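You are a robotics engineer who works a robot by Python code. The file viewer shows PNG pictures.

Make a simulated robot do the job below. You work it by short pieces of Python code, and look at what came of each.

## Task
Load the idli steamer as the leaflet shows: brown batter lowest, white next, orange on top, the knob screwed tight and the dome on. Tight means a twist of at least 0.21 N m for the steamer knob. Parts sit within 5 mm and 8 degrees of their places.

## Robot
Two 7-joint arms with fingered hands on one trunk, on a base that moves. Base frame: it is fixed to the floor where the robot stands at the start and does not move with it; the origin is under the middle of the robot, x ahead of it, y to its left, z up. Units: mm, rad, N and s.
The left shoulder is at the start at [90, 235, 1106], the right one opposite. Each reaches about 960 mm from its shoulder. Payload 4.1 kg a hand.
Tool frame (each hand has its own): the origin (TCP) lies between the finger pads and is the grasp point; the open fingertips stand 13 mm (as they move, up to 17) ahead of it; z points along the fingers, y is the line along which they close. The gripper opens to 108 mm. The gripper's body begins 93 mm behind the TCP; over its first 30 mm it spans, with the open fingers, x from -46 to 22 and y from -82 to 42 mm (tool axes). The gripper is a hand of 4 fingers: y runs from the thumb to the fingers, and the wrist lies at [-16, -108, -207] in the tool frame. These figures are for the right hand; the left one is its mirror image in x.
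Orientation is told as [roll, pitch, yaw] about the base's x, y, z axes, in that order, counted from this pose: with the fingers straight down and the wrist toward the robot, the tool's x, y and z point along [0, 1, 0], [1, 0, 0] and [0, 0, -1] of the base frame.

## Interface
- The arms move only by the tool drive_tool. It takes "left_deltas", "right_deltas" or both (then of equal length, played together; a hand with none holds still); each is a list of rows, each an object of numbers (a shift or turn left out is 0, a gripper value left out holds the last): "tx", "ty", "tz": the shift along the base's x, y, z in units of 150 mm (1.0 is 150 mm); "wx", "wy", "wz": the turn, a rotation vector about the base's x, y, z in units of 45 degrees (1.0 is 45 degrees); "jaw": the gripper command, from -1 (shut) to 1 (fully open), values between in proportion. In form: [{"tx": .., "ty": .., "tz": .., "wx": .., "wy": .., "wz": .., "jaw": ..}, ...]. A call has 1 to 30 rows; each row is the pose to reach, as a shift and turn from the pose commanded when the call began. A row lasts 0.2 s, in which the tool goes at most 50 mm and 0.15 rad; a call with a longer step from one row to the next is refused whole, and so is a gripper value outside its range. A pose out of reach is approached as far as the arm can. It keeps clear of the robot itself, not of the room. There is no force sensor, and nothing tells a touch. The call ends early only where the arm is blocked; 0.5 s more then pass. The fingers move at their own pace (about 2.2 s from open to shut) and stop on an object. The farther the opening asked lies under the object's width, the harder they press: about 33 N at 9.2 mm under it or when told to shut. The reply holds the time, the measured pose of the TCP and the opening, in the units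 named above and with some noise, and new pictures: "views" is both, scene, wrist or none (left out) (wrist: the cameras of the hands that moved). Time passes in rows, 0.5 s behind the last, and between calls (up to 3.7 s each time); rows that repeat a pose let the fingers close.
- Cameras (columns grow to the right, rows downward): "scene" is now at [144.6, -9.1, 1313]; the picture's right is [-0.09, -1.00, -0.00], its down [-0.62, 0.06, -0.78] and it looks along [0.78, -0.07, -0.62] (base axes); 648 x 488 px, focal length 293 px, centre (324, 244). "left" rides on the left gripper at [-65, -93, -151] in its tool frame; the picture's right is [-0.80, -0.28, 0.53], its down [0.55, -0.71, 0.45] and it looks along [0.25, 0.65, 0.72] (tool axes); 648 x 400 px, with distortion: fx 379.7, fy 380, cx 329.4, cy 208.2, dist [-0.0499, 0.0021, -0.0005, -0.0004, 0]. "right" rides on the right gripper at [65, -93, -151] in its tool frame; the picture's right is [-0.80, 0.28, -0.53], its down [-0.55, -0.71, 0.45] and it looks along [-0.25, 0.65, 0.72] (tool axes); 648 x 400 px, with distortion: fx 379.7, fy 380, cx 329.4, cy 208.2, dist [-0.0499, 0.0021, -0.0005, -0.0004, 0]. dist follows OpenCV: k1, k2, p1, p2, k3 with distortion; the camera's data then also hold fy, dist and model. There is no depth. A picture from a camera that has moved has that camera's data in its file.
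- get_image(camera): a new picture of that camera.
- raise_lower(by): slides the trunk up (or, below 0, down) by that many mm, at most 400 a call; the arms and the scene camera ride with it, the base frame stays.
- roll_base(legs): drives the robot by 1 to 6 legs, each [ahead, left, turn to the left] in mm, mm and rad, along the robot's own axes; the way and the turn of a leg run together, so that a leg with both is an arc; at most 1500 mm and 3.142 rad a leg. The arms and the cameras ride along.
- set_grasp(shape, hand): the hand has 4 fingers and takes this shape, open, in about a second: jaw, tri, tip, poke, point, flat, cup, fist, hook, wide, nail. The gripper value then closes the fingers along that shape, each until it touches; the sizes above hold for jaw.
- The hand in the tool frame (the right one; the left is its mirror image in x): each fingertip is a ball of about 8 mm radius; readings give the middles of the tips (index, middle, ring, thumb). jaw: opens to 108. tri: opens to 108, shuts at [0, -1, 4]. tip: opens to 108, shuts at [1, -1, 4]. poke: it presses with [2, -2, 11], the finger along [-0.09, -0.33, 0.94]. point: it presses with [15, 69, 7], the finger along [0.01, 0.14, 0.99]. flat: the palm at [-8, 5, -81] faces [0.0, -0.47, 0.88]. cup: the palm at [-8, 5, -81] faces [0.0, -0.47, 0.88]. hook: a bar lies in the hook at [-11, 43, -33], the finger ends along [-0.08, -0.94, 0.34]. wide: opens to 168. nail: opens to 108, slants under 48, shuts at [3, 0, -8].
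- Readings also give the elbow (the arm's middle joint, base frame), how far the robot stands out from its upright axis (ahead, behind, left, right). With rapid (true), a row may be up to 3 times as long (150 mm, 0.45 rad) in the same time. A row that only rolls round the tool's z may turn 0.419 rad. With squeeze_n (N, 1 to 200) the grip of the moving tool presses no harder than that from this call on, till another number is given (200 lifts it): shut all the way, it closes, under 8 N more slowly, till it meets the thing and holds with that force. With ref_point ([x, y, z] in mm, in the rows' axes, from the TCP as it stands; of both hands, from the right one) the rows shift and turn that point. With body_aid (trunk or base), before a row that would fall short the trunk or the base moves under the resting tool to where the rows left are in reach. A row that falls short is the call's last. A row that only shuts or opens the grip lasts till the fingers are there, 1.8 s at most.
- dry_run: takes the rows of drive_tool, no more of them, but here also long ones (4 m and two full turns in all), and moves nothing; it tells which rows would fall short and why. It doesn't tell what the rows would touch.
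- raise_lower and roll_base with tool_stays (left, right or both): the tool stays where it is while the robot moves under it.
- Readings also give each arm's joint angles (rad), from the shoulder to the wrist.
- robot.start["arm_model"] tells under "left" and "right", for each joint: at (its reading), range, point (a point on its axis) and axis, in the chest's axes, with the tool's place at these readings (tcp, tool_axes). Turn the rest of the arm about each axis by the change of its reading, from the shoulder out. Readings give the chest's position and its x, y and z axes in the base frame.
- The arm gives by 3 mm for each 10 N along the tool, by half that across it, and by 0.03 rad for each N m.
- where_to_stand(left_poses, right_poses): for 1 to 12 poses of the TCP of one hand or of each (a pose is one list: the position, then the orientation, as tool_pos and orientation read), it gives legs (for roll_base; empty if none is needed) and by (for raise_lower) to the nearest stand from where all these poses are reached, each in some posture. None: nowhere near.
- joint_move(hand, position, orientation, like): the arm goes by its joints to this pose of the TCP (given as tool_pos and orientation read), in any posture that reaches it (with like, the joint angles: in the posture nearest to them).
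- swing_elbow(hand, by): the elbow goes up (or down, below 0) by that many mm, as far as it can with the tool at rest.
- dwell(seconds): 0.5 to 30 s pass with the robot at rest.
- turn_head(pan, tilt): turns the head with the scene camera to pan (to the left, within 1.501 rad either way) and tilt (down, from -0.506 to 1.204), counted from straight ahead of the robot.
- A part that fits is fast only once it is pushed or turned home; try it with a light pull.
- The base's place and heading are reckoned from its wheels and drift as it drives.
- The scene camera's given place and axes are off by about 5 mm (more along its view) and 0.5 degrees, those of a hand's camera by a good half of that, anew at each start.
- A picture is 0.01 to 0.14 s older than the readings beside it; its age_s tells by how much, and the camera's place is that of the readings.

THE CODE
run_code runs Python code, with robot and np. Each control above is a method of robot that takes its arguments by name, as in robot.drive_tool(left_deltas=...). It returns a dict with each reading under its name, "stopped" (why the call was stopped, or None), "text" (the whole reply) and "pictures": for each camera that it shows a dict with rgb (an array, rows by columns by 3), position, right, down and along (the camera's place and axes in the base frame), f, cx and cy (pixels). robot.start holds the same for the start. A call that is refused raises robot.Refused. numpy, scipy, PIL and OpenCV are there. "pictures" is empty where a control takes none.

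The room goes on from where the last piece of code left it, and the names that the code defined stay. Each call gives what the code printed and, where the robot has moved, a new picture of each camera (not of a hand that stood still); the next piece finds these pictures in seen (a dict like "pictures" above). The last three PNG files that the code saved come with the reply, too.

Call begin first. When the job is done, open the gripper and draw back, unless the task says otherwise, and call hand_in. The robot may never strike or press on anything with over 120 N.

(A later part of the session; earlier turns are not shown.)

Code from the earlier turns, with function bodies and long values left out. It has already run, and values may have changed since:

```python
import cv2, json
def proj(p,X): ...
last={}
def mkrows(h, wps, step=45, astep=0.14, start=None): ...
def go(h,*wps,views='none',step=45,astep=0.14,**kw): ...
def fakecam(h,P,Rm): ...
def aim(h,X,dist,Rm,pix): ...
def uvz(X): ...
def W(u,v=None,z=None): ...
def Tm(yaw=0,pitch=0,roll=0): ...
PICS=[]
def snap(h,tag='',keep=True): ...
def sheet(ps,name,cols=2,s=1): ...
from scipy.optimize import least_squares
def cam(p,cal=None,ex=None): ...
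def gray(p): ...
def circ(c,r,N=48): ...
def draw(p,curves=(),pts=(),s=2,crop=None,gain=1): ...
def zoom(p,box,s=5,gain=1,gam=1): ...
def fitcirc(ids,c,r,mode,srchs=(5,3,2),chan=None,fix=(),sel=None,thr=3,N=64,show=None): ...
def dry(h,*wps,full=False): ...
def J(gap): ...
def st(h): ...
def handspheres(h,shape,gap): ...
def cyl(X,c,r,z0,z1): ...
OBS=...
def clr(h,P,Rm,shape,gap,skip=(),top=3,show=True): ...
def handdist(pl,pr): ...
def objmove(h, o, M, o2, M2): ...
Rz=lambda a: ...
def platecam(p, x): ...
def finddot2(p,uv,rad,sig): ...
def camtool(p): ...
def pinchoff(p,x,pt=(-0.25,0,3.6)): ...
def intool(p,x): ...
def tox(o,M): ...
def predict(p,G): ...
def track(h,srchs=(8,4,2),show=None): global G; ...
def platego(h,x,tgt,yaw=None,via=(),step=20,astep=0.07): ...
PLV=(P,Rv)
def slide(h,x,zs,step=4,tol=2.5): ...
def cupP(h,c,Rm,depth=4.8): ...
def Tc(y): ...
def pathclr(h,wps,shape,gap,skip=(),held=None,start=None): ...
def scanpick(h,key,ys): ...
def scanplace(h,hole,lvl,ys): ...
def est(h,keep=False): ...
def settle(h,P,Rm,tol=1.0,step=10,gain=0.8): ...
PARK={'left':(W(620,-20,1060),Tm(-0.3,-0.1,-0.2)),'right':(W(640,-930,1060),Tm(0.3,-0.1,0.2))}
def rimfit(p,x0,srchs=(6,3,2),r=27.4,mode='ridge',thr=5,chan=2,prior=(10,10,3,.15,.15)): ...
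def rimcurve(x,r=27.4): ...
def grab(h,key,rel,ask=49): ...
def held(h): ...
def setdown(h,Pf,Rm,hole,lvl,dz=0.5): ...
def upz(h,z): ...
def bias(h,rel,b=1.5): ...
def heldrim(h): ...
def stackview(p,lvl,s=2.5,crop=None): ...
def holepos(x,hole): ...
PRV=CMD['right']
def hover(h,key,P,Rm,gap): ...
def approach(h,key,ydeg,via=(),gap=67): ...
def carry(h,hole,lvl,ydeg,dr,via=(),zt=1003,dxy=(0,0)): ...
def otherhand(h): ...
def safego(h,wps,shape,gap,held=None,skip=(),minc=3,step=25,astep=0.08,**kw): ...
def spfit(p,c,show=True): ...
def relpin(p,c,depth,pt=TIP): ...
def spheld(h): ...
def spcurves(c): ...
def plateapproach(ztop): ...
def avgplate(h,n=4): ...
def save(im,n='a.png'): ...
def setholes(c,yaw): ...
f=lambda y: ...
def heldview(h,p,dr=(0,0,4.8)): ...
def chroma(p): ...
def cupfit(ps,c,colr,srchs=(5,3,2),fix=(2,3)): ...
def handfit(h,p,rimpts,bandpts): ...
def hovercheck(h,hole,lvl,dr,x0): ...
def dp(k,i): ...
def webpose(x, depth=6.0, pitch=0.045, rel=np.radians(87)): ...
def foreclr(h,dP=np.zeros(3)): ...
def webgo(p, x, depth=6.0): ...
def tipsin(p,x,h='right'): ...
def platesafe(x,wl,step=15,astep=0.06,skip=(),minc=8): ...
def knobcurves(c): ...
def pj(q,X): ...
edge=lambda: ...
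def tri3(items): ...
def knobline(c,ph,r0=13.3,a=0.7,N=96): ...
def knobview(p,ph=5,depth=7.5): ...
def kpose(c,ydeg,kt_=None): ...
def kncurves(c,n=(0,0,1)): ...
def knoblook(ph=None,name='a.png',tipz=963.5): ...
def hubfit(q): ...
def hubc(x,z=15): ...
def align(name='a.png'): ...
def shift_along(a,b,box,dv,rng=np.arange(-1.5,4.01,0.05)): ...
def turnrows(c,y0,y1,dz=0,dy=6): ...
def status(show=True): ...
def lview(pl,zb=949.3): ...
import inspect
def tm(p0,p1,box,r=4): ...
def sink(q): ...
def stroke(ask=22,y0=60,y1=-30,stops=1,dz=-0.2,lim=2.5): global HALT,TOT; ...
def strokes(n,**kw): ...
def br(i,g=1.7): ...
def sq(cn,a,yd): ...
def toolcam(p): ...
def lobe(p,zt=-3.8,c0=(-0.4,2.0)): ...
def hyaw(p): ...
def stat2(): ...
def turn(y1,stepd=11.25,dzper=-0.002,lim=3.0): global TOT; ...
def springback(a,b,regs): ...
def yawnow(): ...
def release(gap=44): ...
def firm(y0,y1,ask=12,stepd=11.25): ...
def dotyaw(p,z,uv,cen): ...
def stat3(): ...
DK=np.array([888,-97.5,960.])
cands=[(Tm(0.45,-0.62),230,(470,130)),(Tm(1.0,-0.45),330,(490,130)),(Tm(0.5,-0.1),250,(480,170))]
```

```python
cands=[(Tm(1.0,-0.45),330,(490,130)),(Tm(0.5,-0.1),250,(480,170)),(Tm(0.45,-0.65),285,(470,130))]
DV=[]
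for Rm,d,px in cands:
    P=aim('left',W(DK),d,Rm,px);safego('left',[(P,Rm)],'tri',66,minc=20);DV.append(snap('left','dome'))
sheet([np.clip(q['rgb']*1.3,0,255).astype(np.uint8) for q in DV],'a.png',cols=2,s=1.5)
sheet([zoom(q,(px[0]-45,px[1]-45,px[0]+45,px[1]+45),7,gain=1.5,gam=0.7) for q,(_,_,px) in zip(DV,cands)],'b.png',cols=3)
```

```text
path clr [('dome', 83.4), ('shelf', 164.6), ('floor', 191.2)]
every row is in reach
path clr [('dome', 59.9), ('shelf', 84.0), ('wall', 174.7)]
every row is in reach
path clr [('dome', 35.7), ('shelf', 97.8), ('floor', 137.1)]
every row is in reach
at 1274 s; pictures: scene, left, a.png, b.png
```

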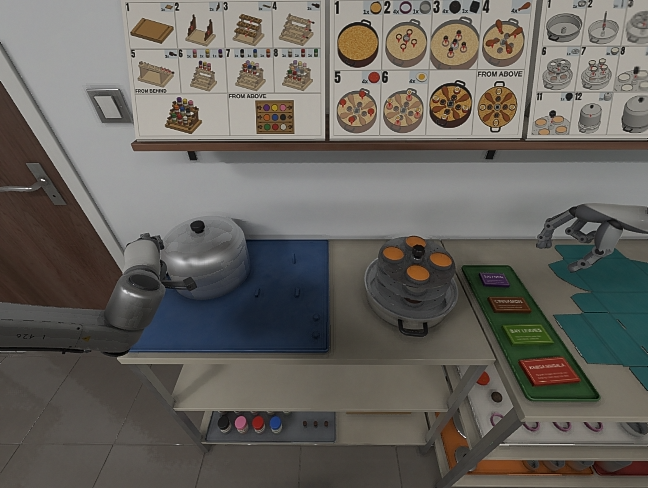

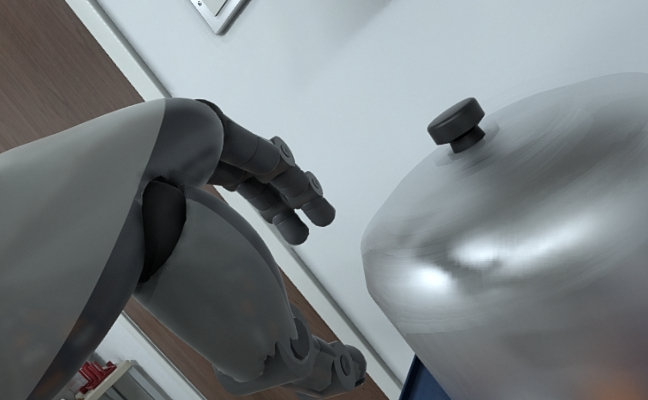

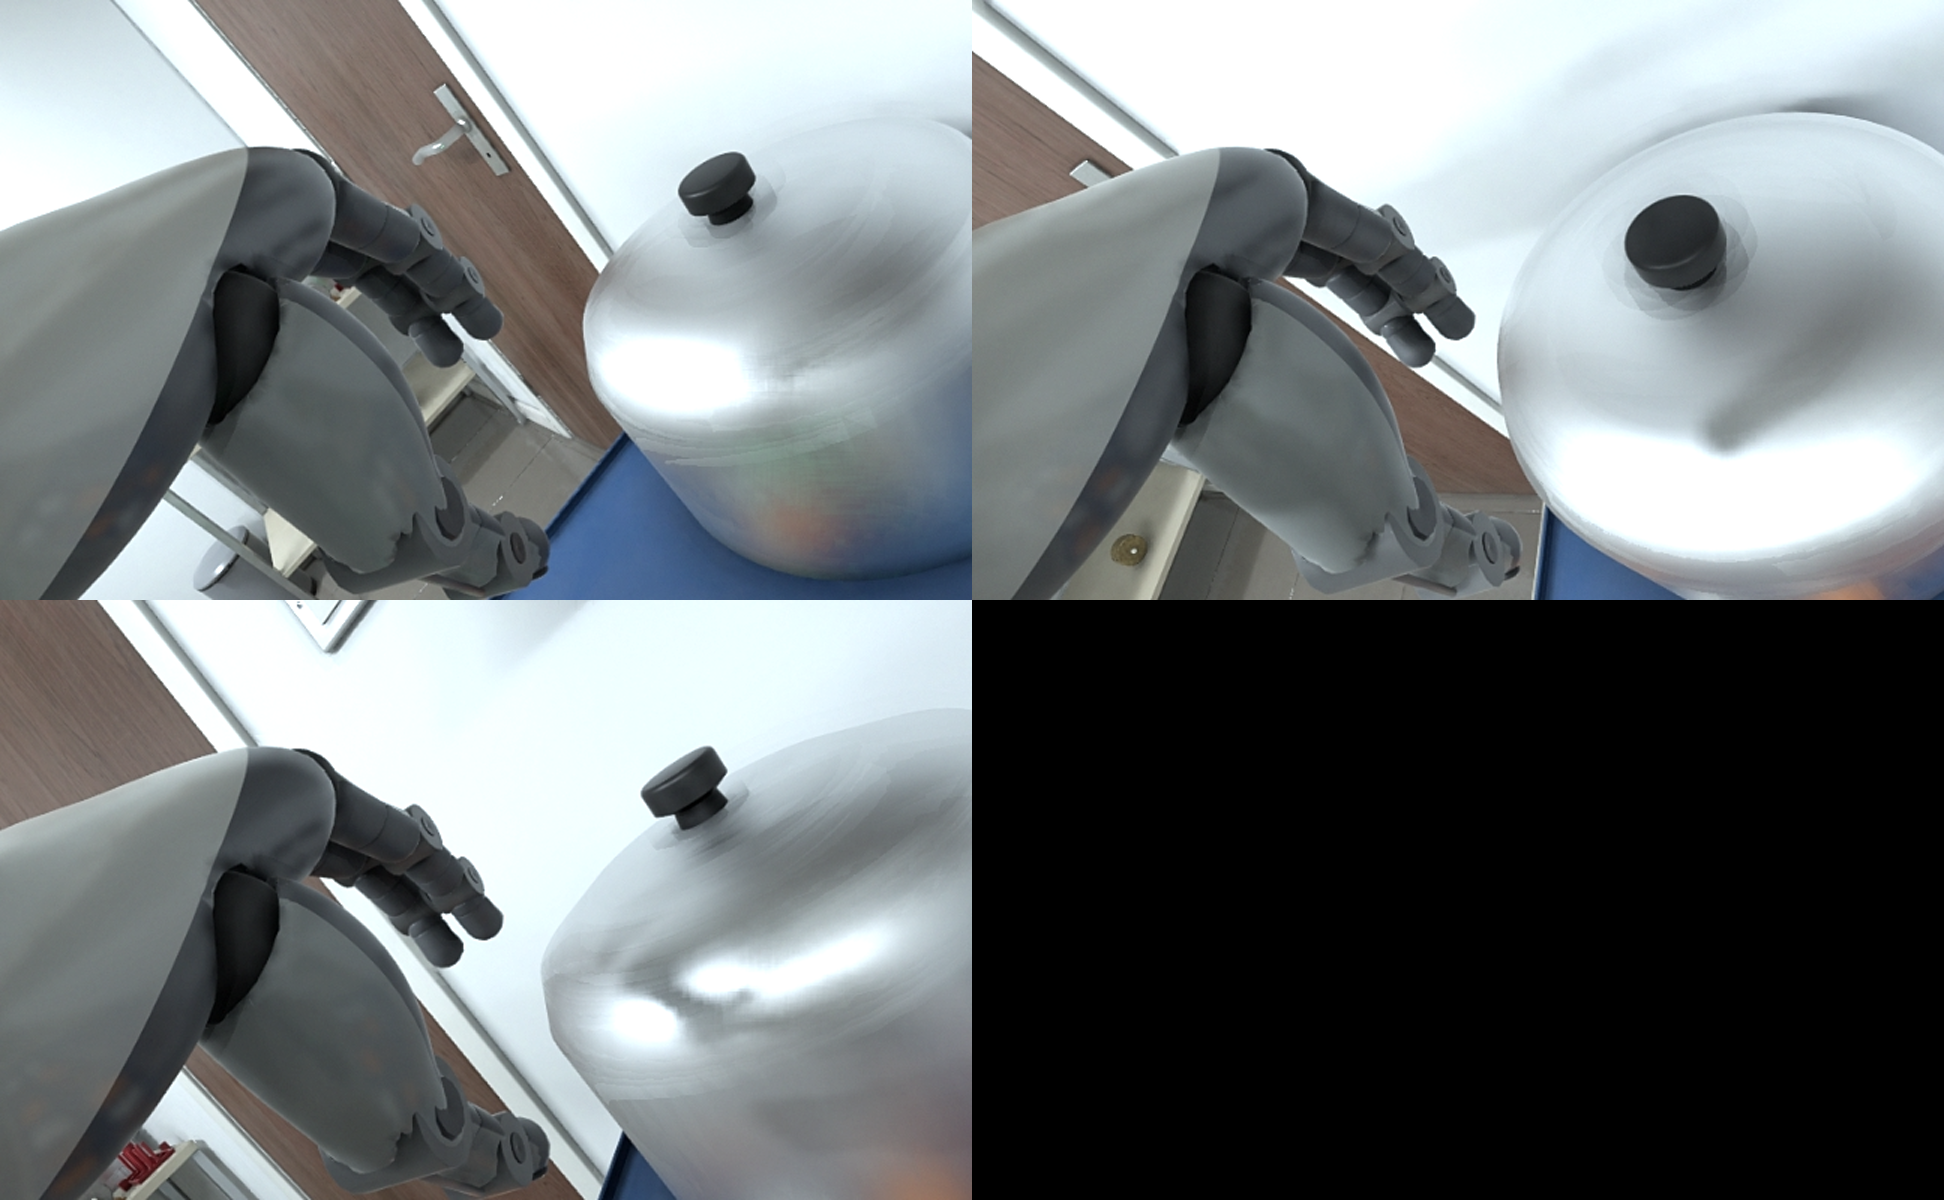

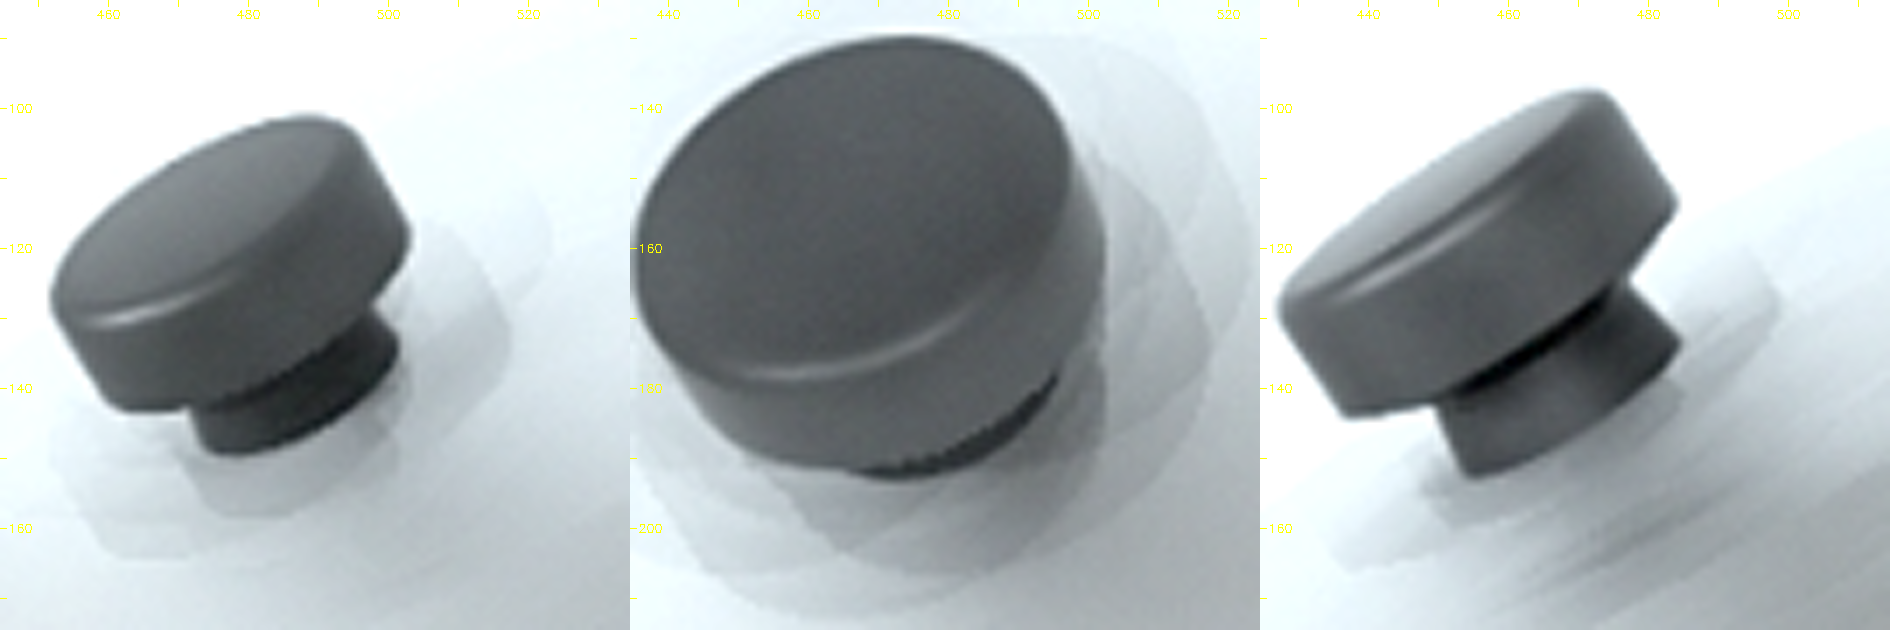

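```python
def sil(p,px,thr=None,R_=48):
    g=gray(p);x0,y0=px[0]-R_,px[1]-R_;s=4
    G=cv2.resize(g[y0:y0+2*R_,x0:x0+2*R_],None,fx=s,fy=s,interpolation=cv2.INTER_CUBIC)
    t=thr or 0.5*(np.percentile(G,10)+np.percentile(G,70))
    cs,_=cv2.findContours((G<t).astype(np.uint8),cv2.RETR_EXTERNAL,cv2.CHAIN_APPROX_NONE);cc=max(cs,key=cv2.contourArea)[::4,0].astype(float)
    return (cc+0.5)/s-0.5+[x0,y0]
def polysd(poly,E): 
    h=cv2.convexHull(poly.astype(np.float32))[:,0].astype(float)
    h=poly[ConvexHull(poly).vertices];A=h;B=np.roll(h,-1,0);d=B-A;n=np.c_[d[:,1],-d[:,0]];n/=np.linalg.norm(n,axis=1)[:,None]
    return ((E[:,None]-A[None])*n[None]).sum(2).max(1)
from scipy.spatial import ConvexHull
def dkparts(x):
    u,v,zt,rh,hh,hs,rs=x
    return [np.vstack([circ([u,v,zt],rh-1.5),circ([u,v,zt-1.5],rh),circ([u,v,zt-hh],rh)]),np.vstack([circ([u,v,zt-hh],rs-2),circ([u,v,zt-hh-hs],rs)])]
ES=[sil(q,px) for q,(_,_,px) in zip(DV,cands)]
def f(x):
    r=[]
    for q,E in zip(DV,ES): r.append(np.min([polysd(proj(cam(q),X),E) for X in dkparts(x)],0))
    return np.concatenate(r)
s=least_squares(f,[888,-95,969,19,13,12,11],loss='soft_l1',f_scale=0.5);print(s.x,np.median(abs(s.fun)));dk=s.x
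def dkcurves(x):
    u,v,zt,rh,hh,hs,rs=x;return [circ([u,v,zt-1],rh-.3),circ([u,v,zt-hh],rh),circ([u,v,zt-hh-hs],rs)]
sheet([draw(q,dkcurves(dk),[],6,(px[0]-50,px[1]-50,px[0]+50,px[1]+50),gain=1.4) for q,(_,_,px) in zip(DV,cands)],'b.png',cols=3)
sheet([draw(q,[circ([*dk[:2],786],120),circ([*dk[:2],890],120)],[],1.5,gain=1.2) for q in DV],'a.png')
```

```text
[887.2 -95.9 971.9  18.8  13.5  39.7  13. ] 1.188967162759032
at 1274 s; pictures: b.png, a.png
```

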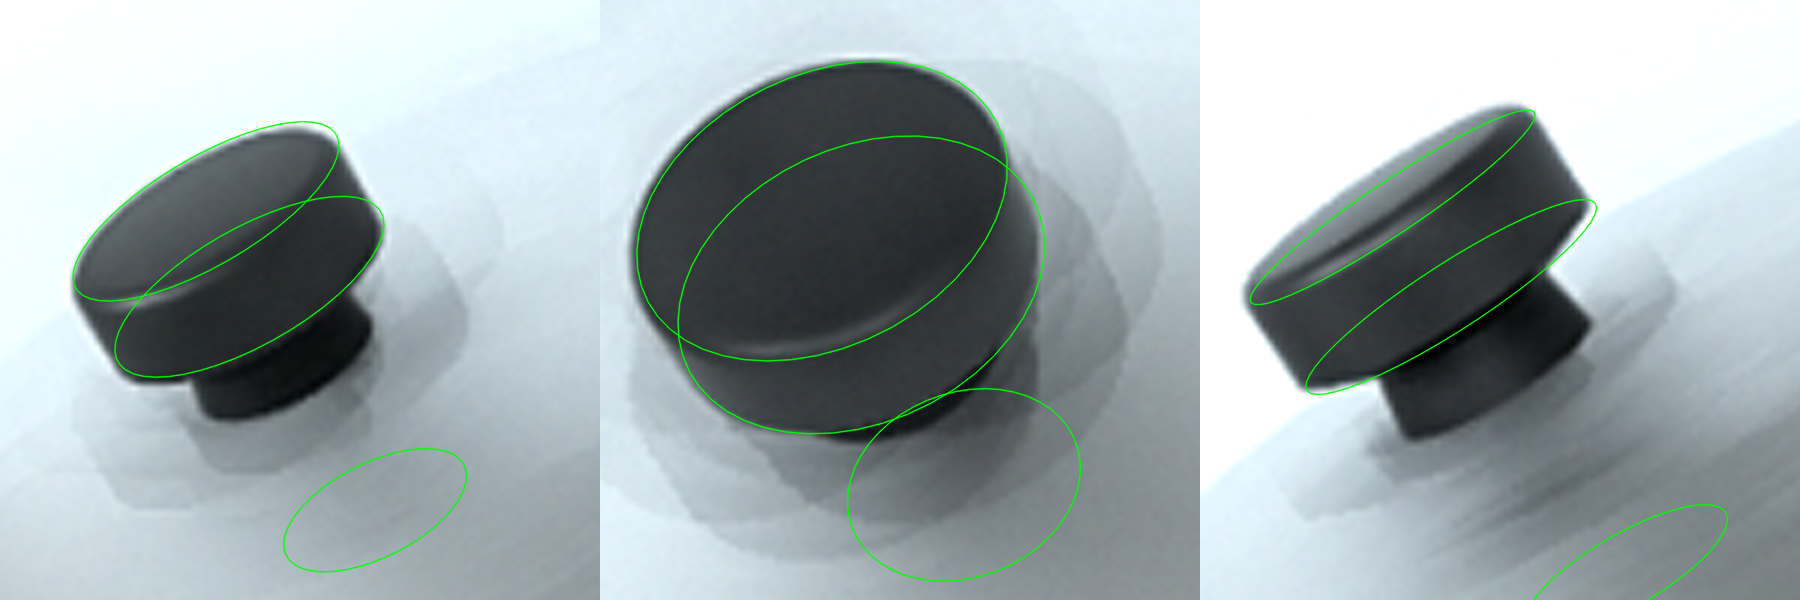

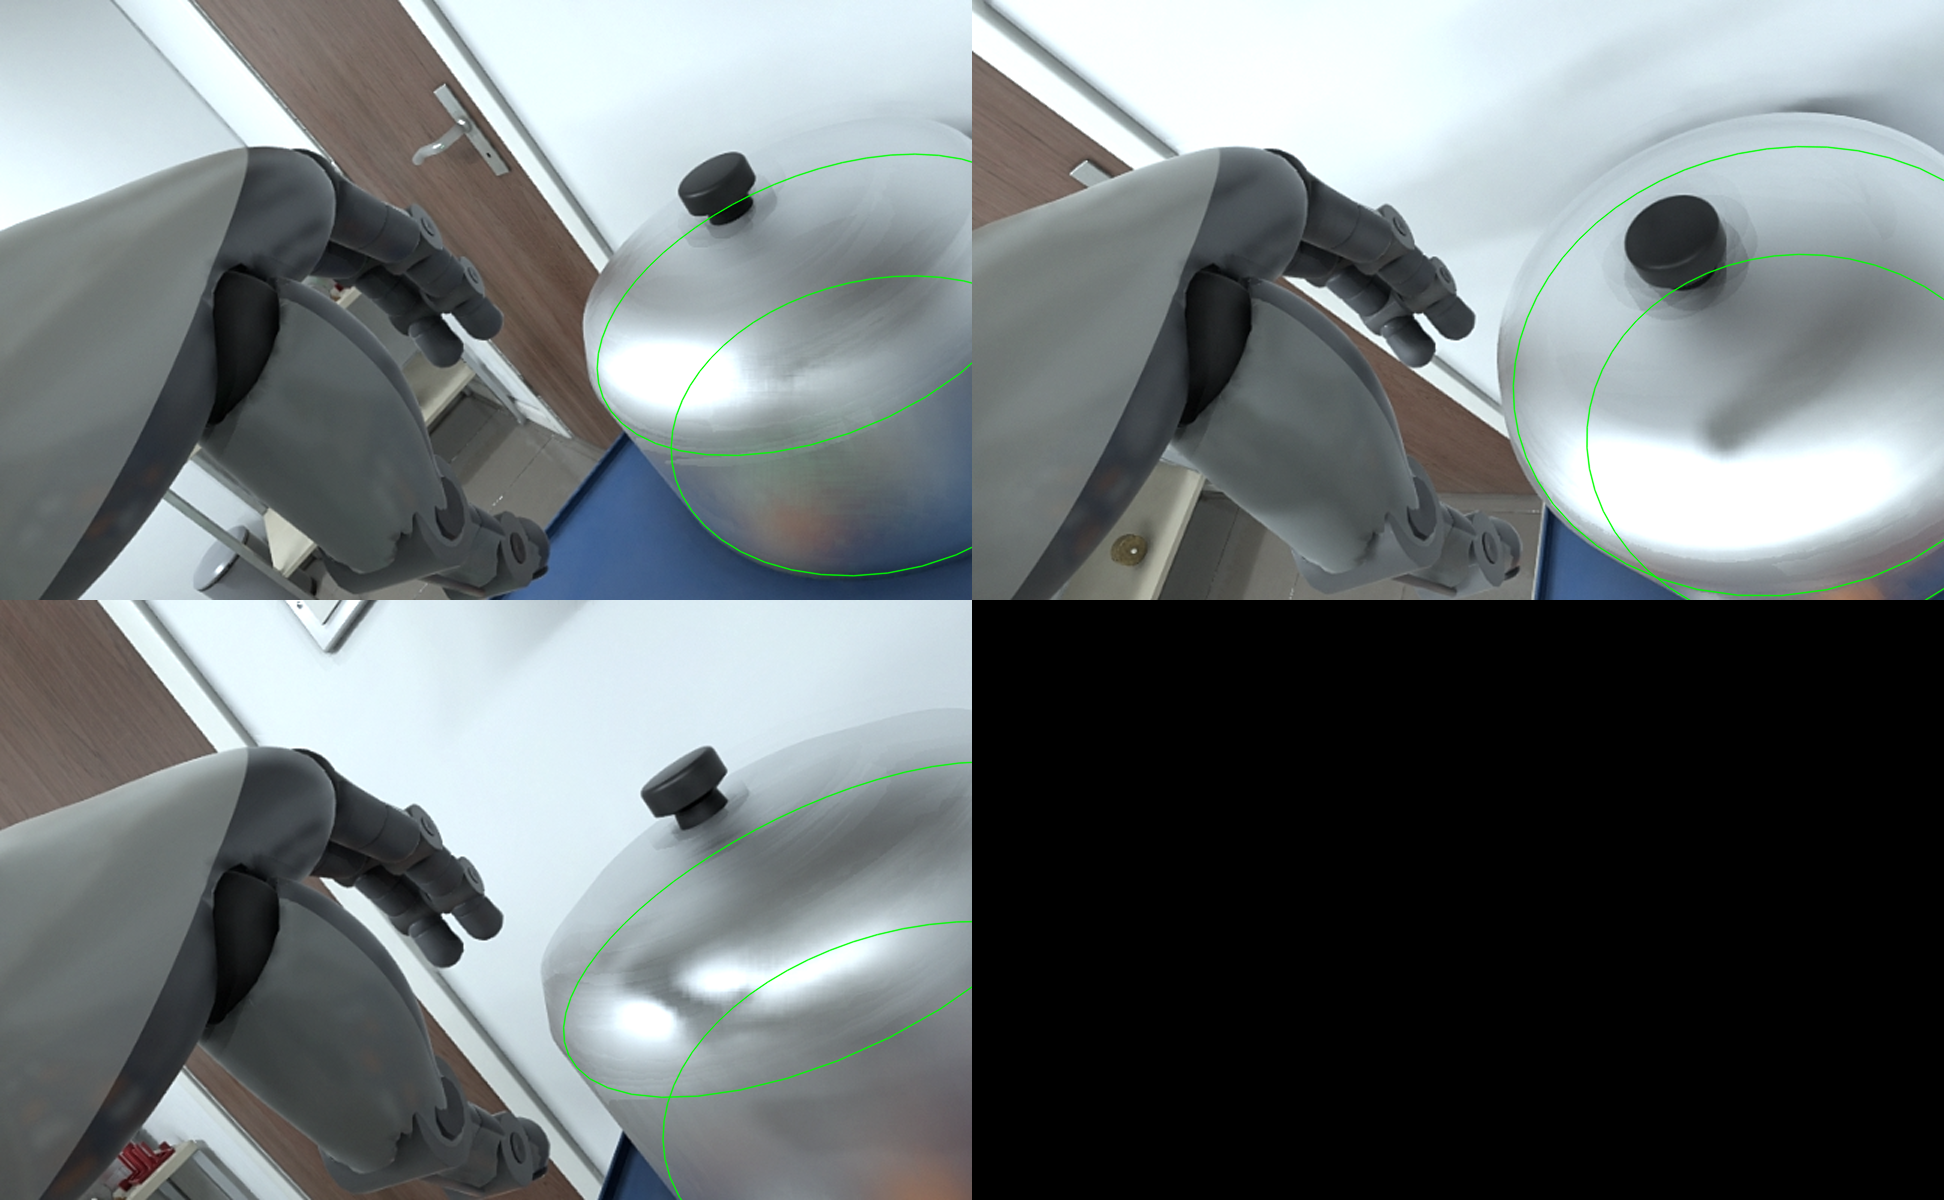

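```python
ES=[sil(q,px,thr=88) for q,(_,_,px) in zip(DV,cands)]
def f(x):
    r=[x[7:]/1.5]
    for k,(q,E) in enumerate(zip(DV,ES)): r.append(np.min([polysd(proj(cam(q),X)+x[7+2*k:9+2*k],E) for X in dkparts(x[:7])],0))
    return np.concatenate(r)
s=least_squares(f,[887,-96,972,18.5,13,12,11]+[0]*6,loss='cauchy',f_scale=0.5);print(s.x,np.median(abs(s.fun)));dk=s.x[:7]
sheet([draw(q,dkcurves(dk),[],6,(px[0]-50,px[1]-50,px[0]+50,px[1]+50),gain=1.4) for q,(_,_,px) in zip(DV,cands)],'b.png',cols=3)
sheet([zoom(PICS[i],b,7,gain=1.6) for i,b in ((12,(0,120,90,280)),(14,(10,120,140,280)),(13,(0,120,90,280)))],'a.png',cols=3)
```

```text
[880.4 -97.5 979.7  17.9  13.6  16.6  12.5   7.5   4.3   0.4  -0.3   7.1  10.8] 0.45449416490427674
at 1274 s; pictures: b.png
```

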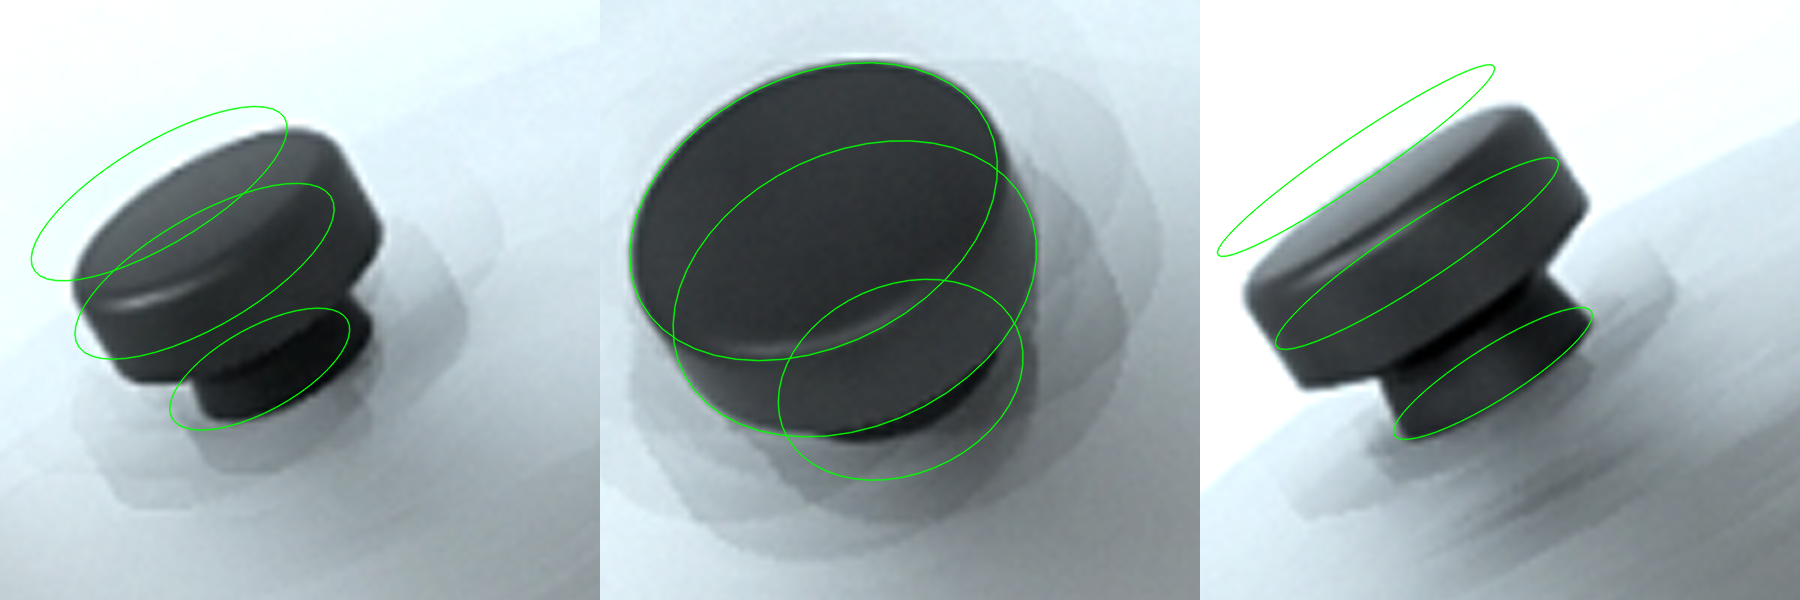

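```python
dk=np.array([887,-96,972,18.5,13.7,10.5,12.3])
sheet([draw(q,dkcurves(dk),[],6,(px[0]-50,px[1]-50,px[0]+50,px[1]+50),gain=1.4) for q,(_,_,px) in zip(DV,cands)],'b.png',cols=3)
cv=[circ([775,-700,844.8],128.7),circ([775,-700,844.8],122.5),circ([775,-700,835],122.5),circ([775,-700,835],113)]
q=PICS[14]
sheet([draw(q,[],[],4,(10,90,330,370),gain=1.7),draw(q,cv,[],4,(10,90,330,370),gain=1.7)][:1],'a.png',cols=1)
save(draw(q,cv,[],4,(10,90,330,370),gain=1.7),'c.png')
```

```text
at 1274 s; pictures: b.png, a.png, c.png
```

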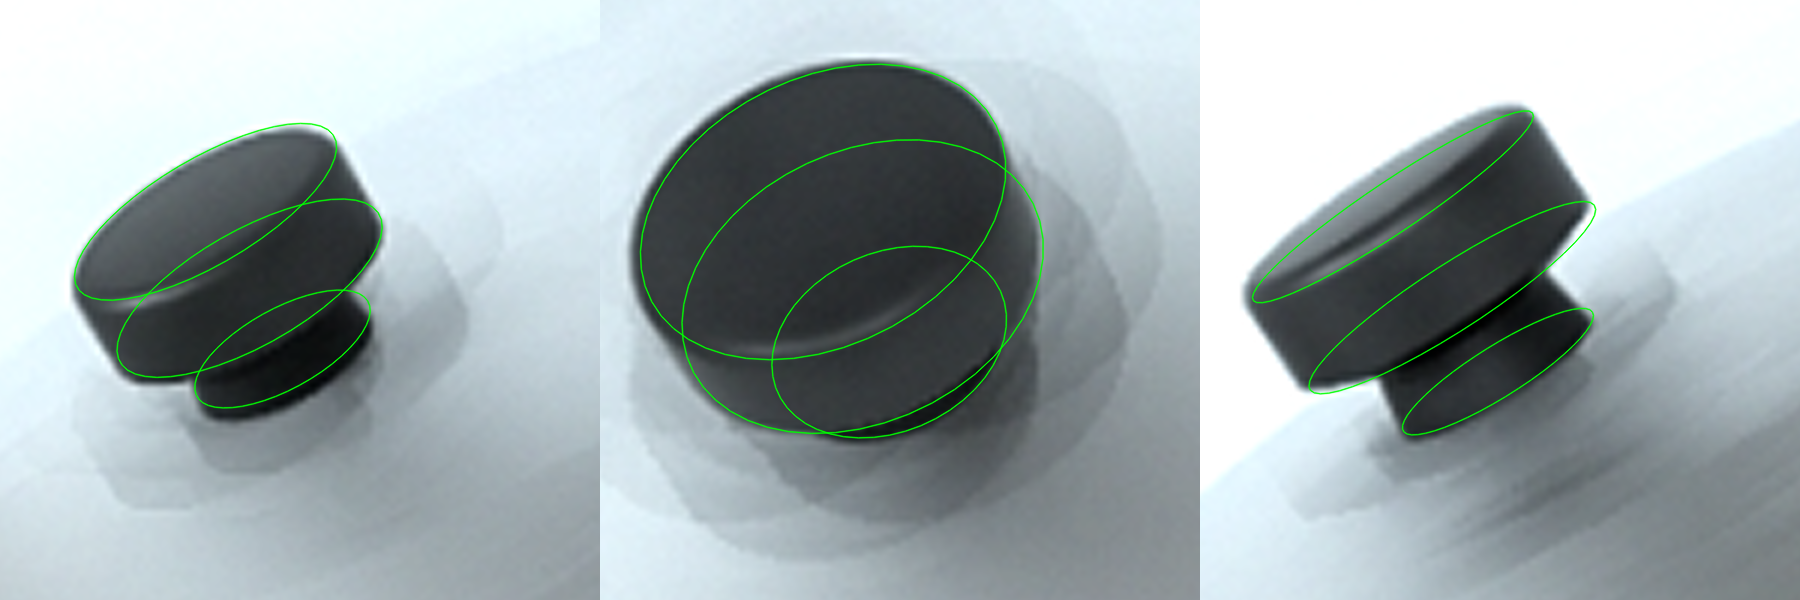

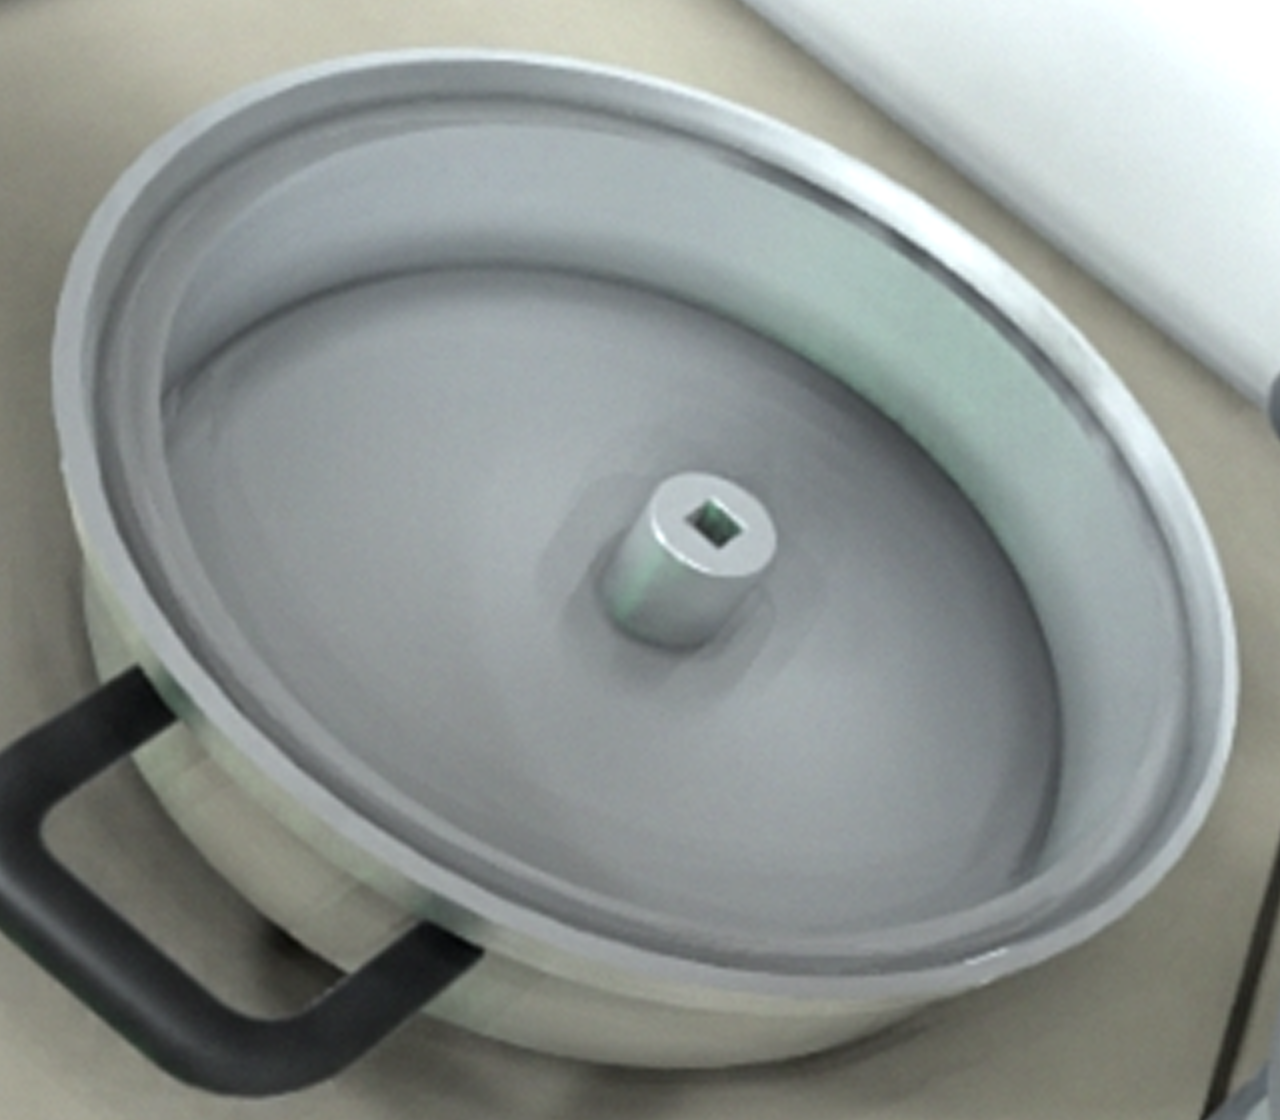

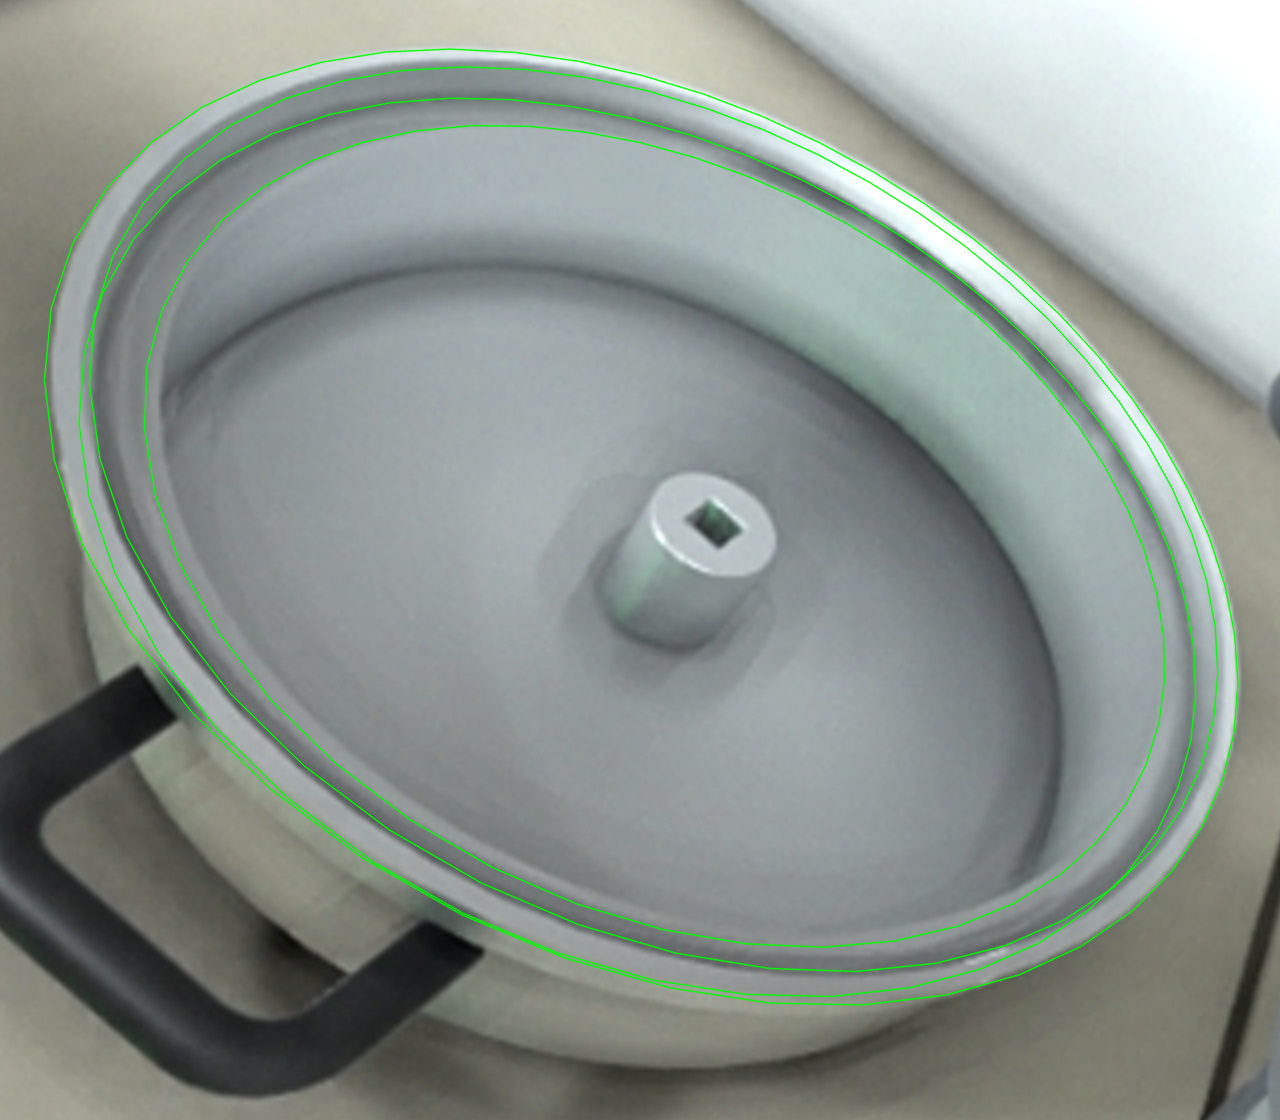

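```python
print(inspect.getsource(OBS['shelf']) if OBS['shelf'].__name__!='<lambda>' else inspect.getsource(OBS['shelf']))
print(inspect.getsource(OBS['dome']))
DG=np.array([0.3,1.0,3.7])   # grip centre in left tool frame
def dpose(c,yaw,pitch=-0.02):
    Rm=Tm(yaw,pitch);return W(c)-Rm@DG,Rm
for yaw in (0.2,0,-0.2):
    P,Rm=dpose((887,-96,955.5),yaw);print(yaw,end=' ');clr('left',P,Rm,'tri',55,skip=('dome',));dry('left',(P,Rm))
for yaw in (-0.3,-0.6,-0.9):
  for z in (1160,1005):
    P,Rm=dpose((775,-700,z),yaw);print(yaw,z,end=' ');clr('left',P,Rm,'tri',33,skip=('dome',));dry('left',(P,Rm))
ps=snap('scene');save(zoom(ps,(0,200,260,400),5,gain=1.4))
```

```text
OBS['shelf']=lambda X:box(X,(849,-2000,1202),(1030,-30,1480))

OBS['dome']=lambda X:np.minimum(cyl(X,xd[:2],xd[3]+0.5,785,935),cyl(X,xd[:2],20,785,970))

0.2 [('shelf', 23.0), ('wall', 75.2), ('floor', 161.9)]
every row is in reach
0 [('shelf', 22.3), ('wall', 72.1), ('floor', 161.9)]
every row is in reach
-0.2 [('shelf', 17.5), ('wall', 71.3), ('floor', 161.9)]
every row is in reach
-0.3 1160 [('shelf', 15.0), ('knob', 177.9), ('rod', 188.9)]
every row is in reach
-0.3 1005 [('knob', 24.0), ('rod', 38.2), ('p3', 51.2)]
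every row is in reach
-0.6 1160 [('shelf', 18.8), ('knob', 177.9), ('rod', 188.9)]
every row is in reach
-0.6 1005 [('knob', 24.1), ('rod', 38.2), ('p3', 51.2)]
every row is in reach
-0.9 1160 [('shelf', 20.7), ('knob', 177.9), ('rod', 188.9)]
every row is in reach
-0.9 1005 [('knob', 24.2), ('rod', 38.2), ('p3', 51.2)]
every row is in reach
at 1274 s; pictures: scene, a.png
```

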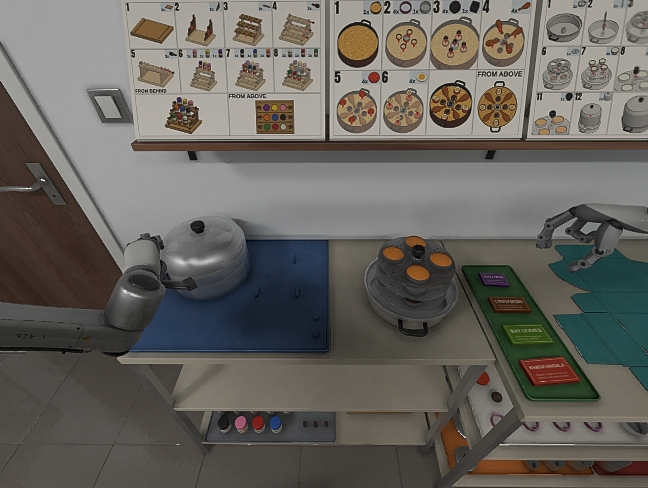

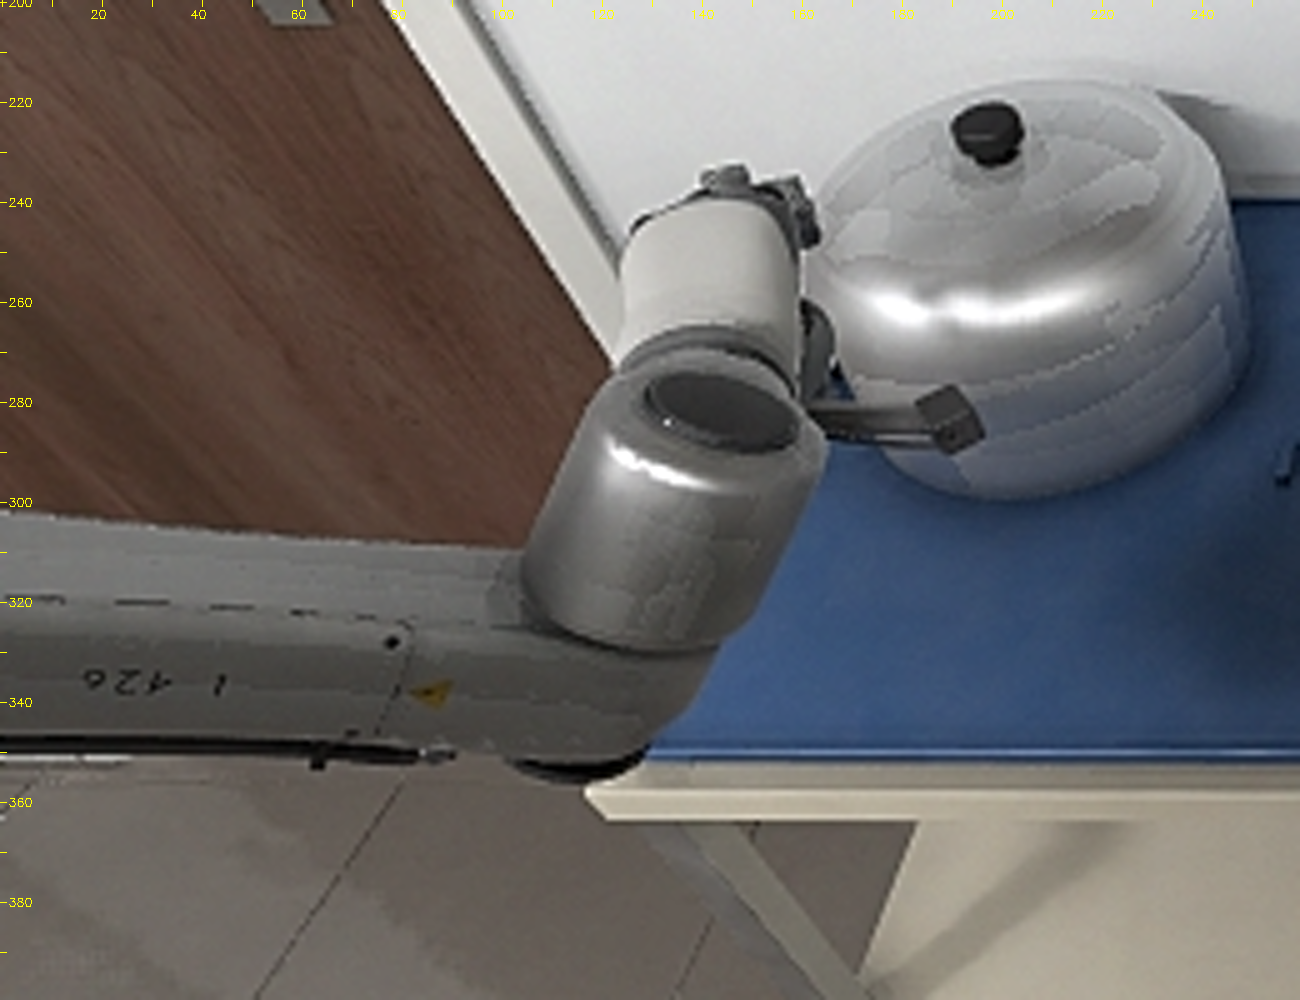

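```python
def domesd(X):
    r=np.hypot(X[:,0]-887,X[:,1]+96);top=946.5-0.0029*np.minimum(r,125)**2
    return np.minimum(np.maximum(X[:,2]-top,r-121),cyl(X,(887,-96),18.5,946,972))
OBS['dome']=domesd
sheet([draw(q,[circ([887,-96,946.5-0.0029*r*r],r) for r in (40,70,100,115)],[],1.5,gain=1.2) for q in DV[::2]],'a.png')
go('left',(None,None,J(62)))
w1=dpose((760,-20,1000),0.1);w2=dpose((857,-36,968),0.1)
safego('left',[w1,w2],'tri',62,minc=10);st('left');foreclr('left')
ps=snap('scene');save(zoom(ps,(0,100,260,300),5,gain=1.4),'b.png')
```

```text
path clr [('dome', 22.2), ('shelf', 47.2), ('wall', 100.9)]
every row is in reach
left uvz [856.7 -36.6 973.8] err [ 0.7 -0.2  2.1] rot [ 0.1 -0.1 -0.1] gap 62.2 q [1.52, 1.18, -1.95, 1.5, 1.11, -0.54, 1.16] elb [ 434.   47. 1316.]
forearm axis [ 743.  -32. 1178.] [ 434.   47. 1316.] [('shelf', 108.5), ('dome', 248.8), ('wall', 281.9), ('floor', 392.9)]
at 1279 s; pictures: scene, left, a.png, b.png
```

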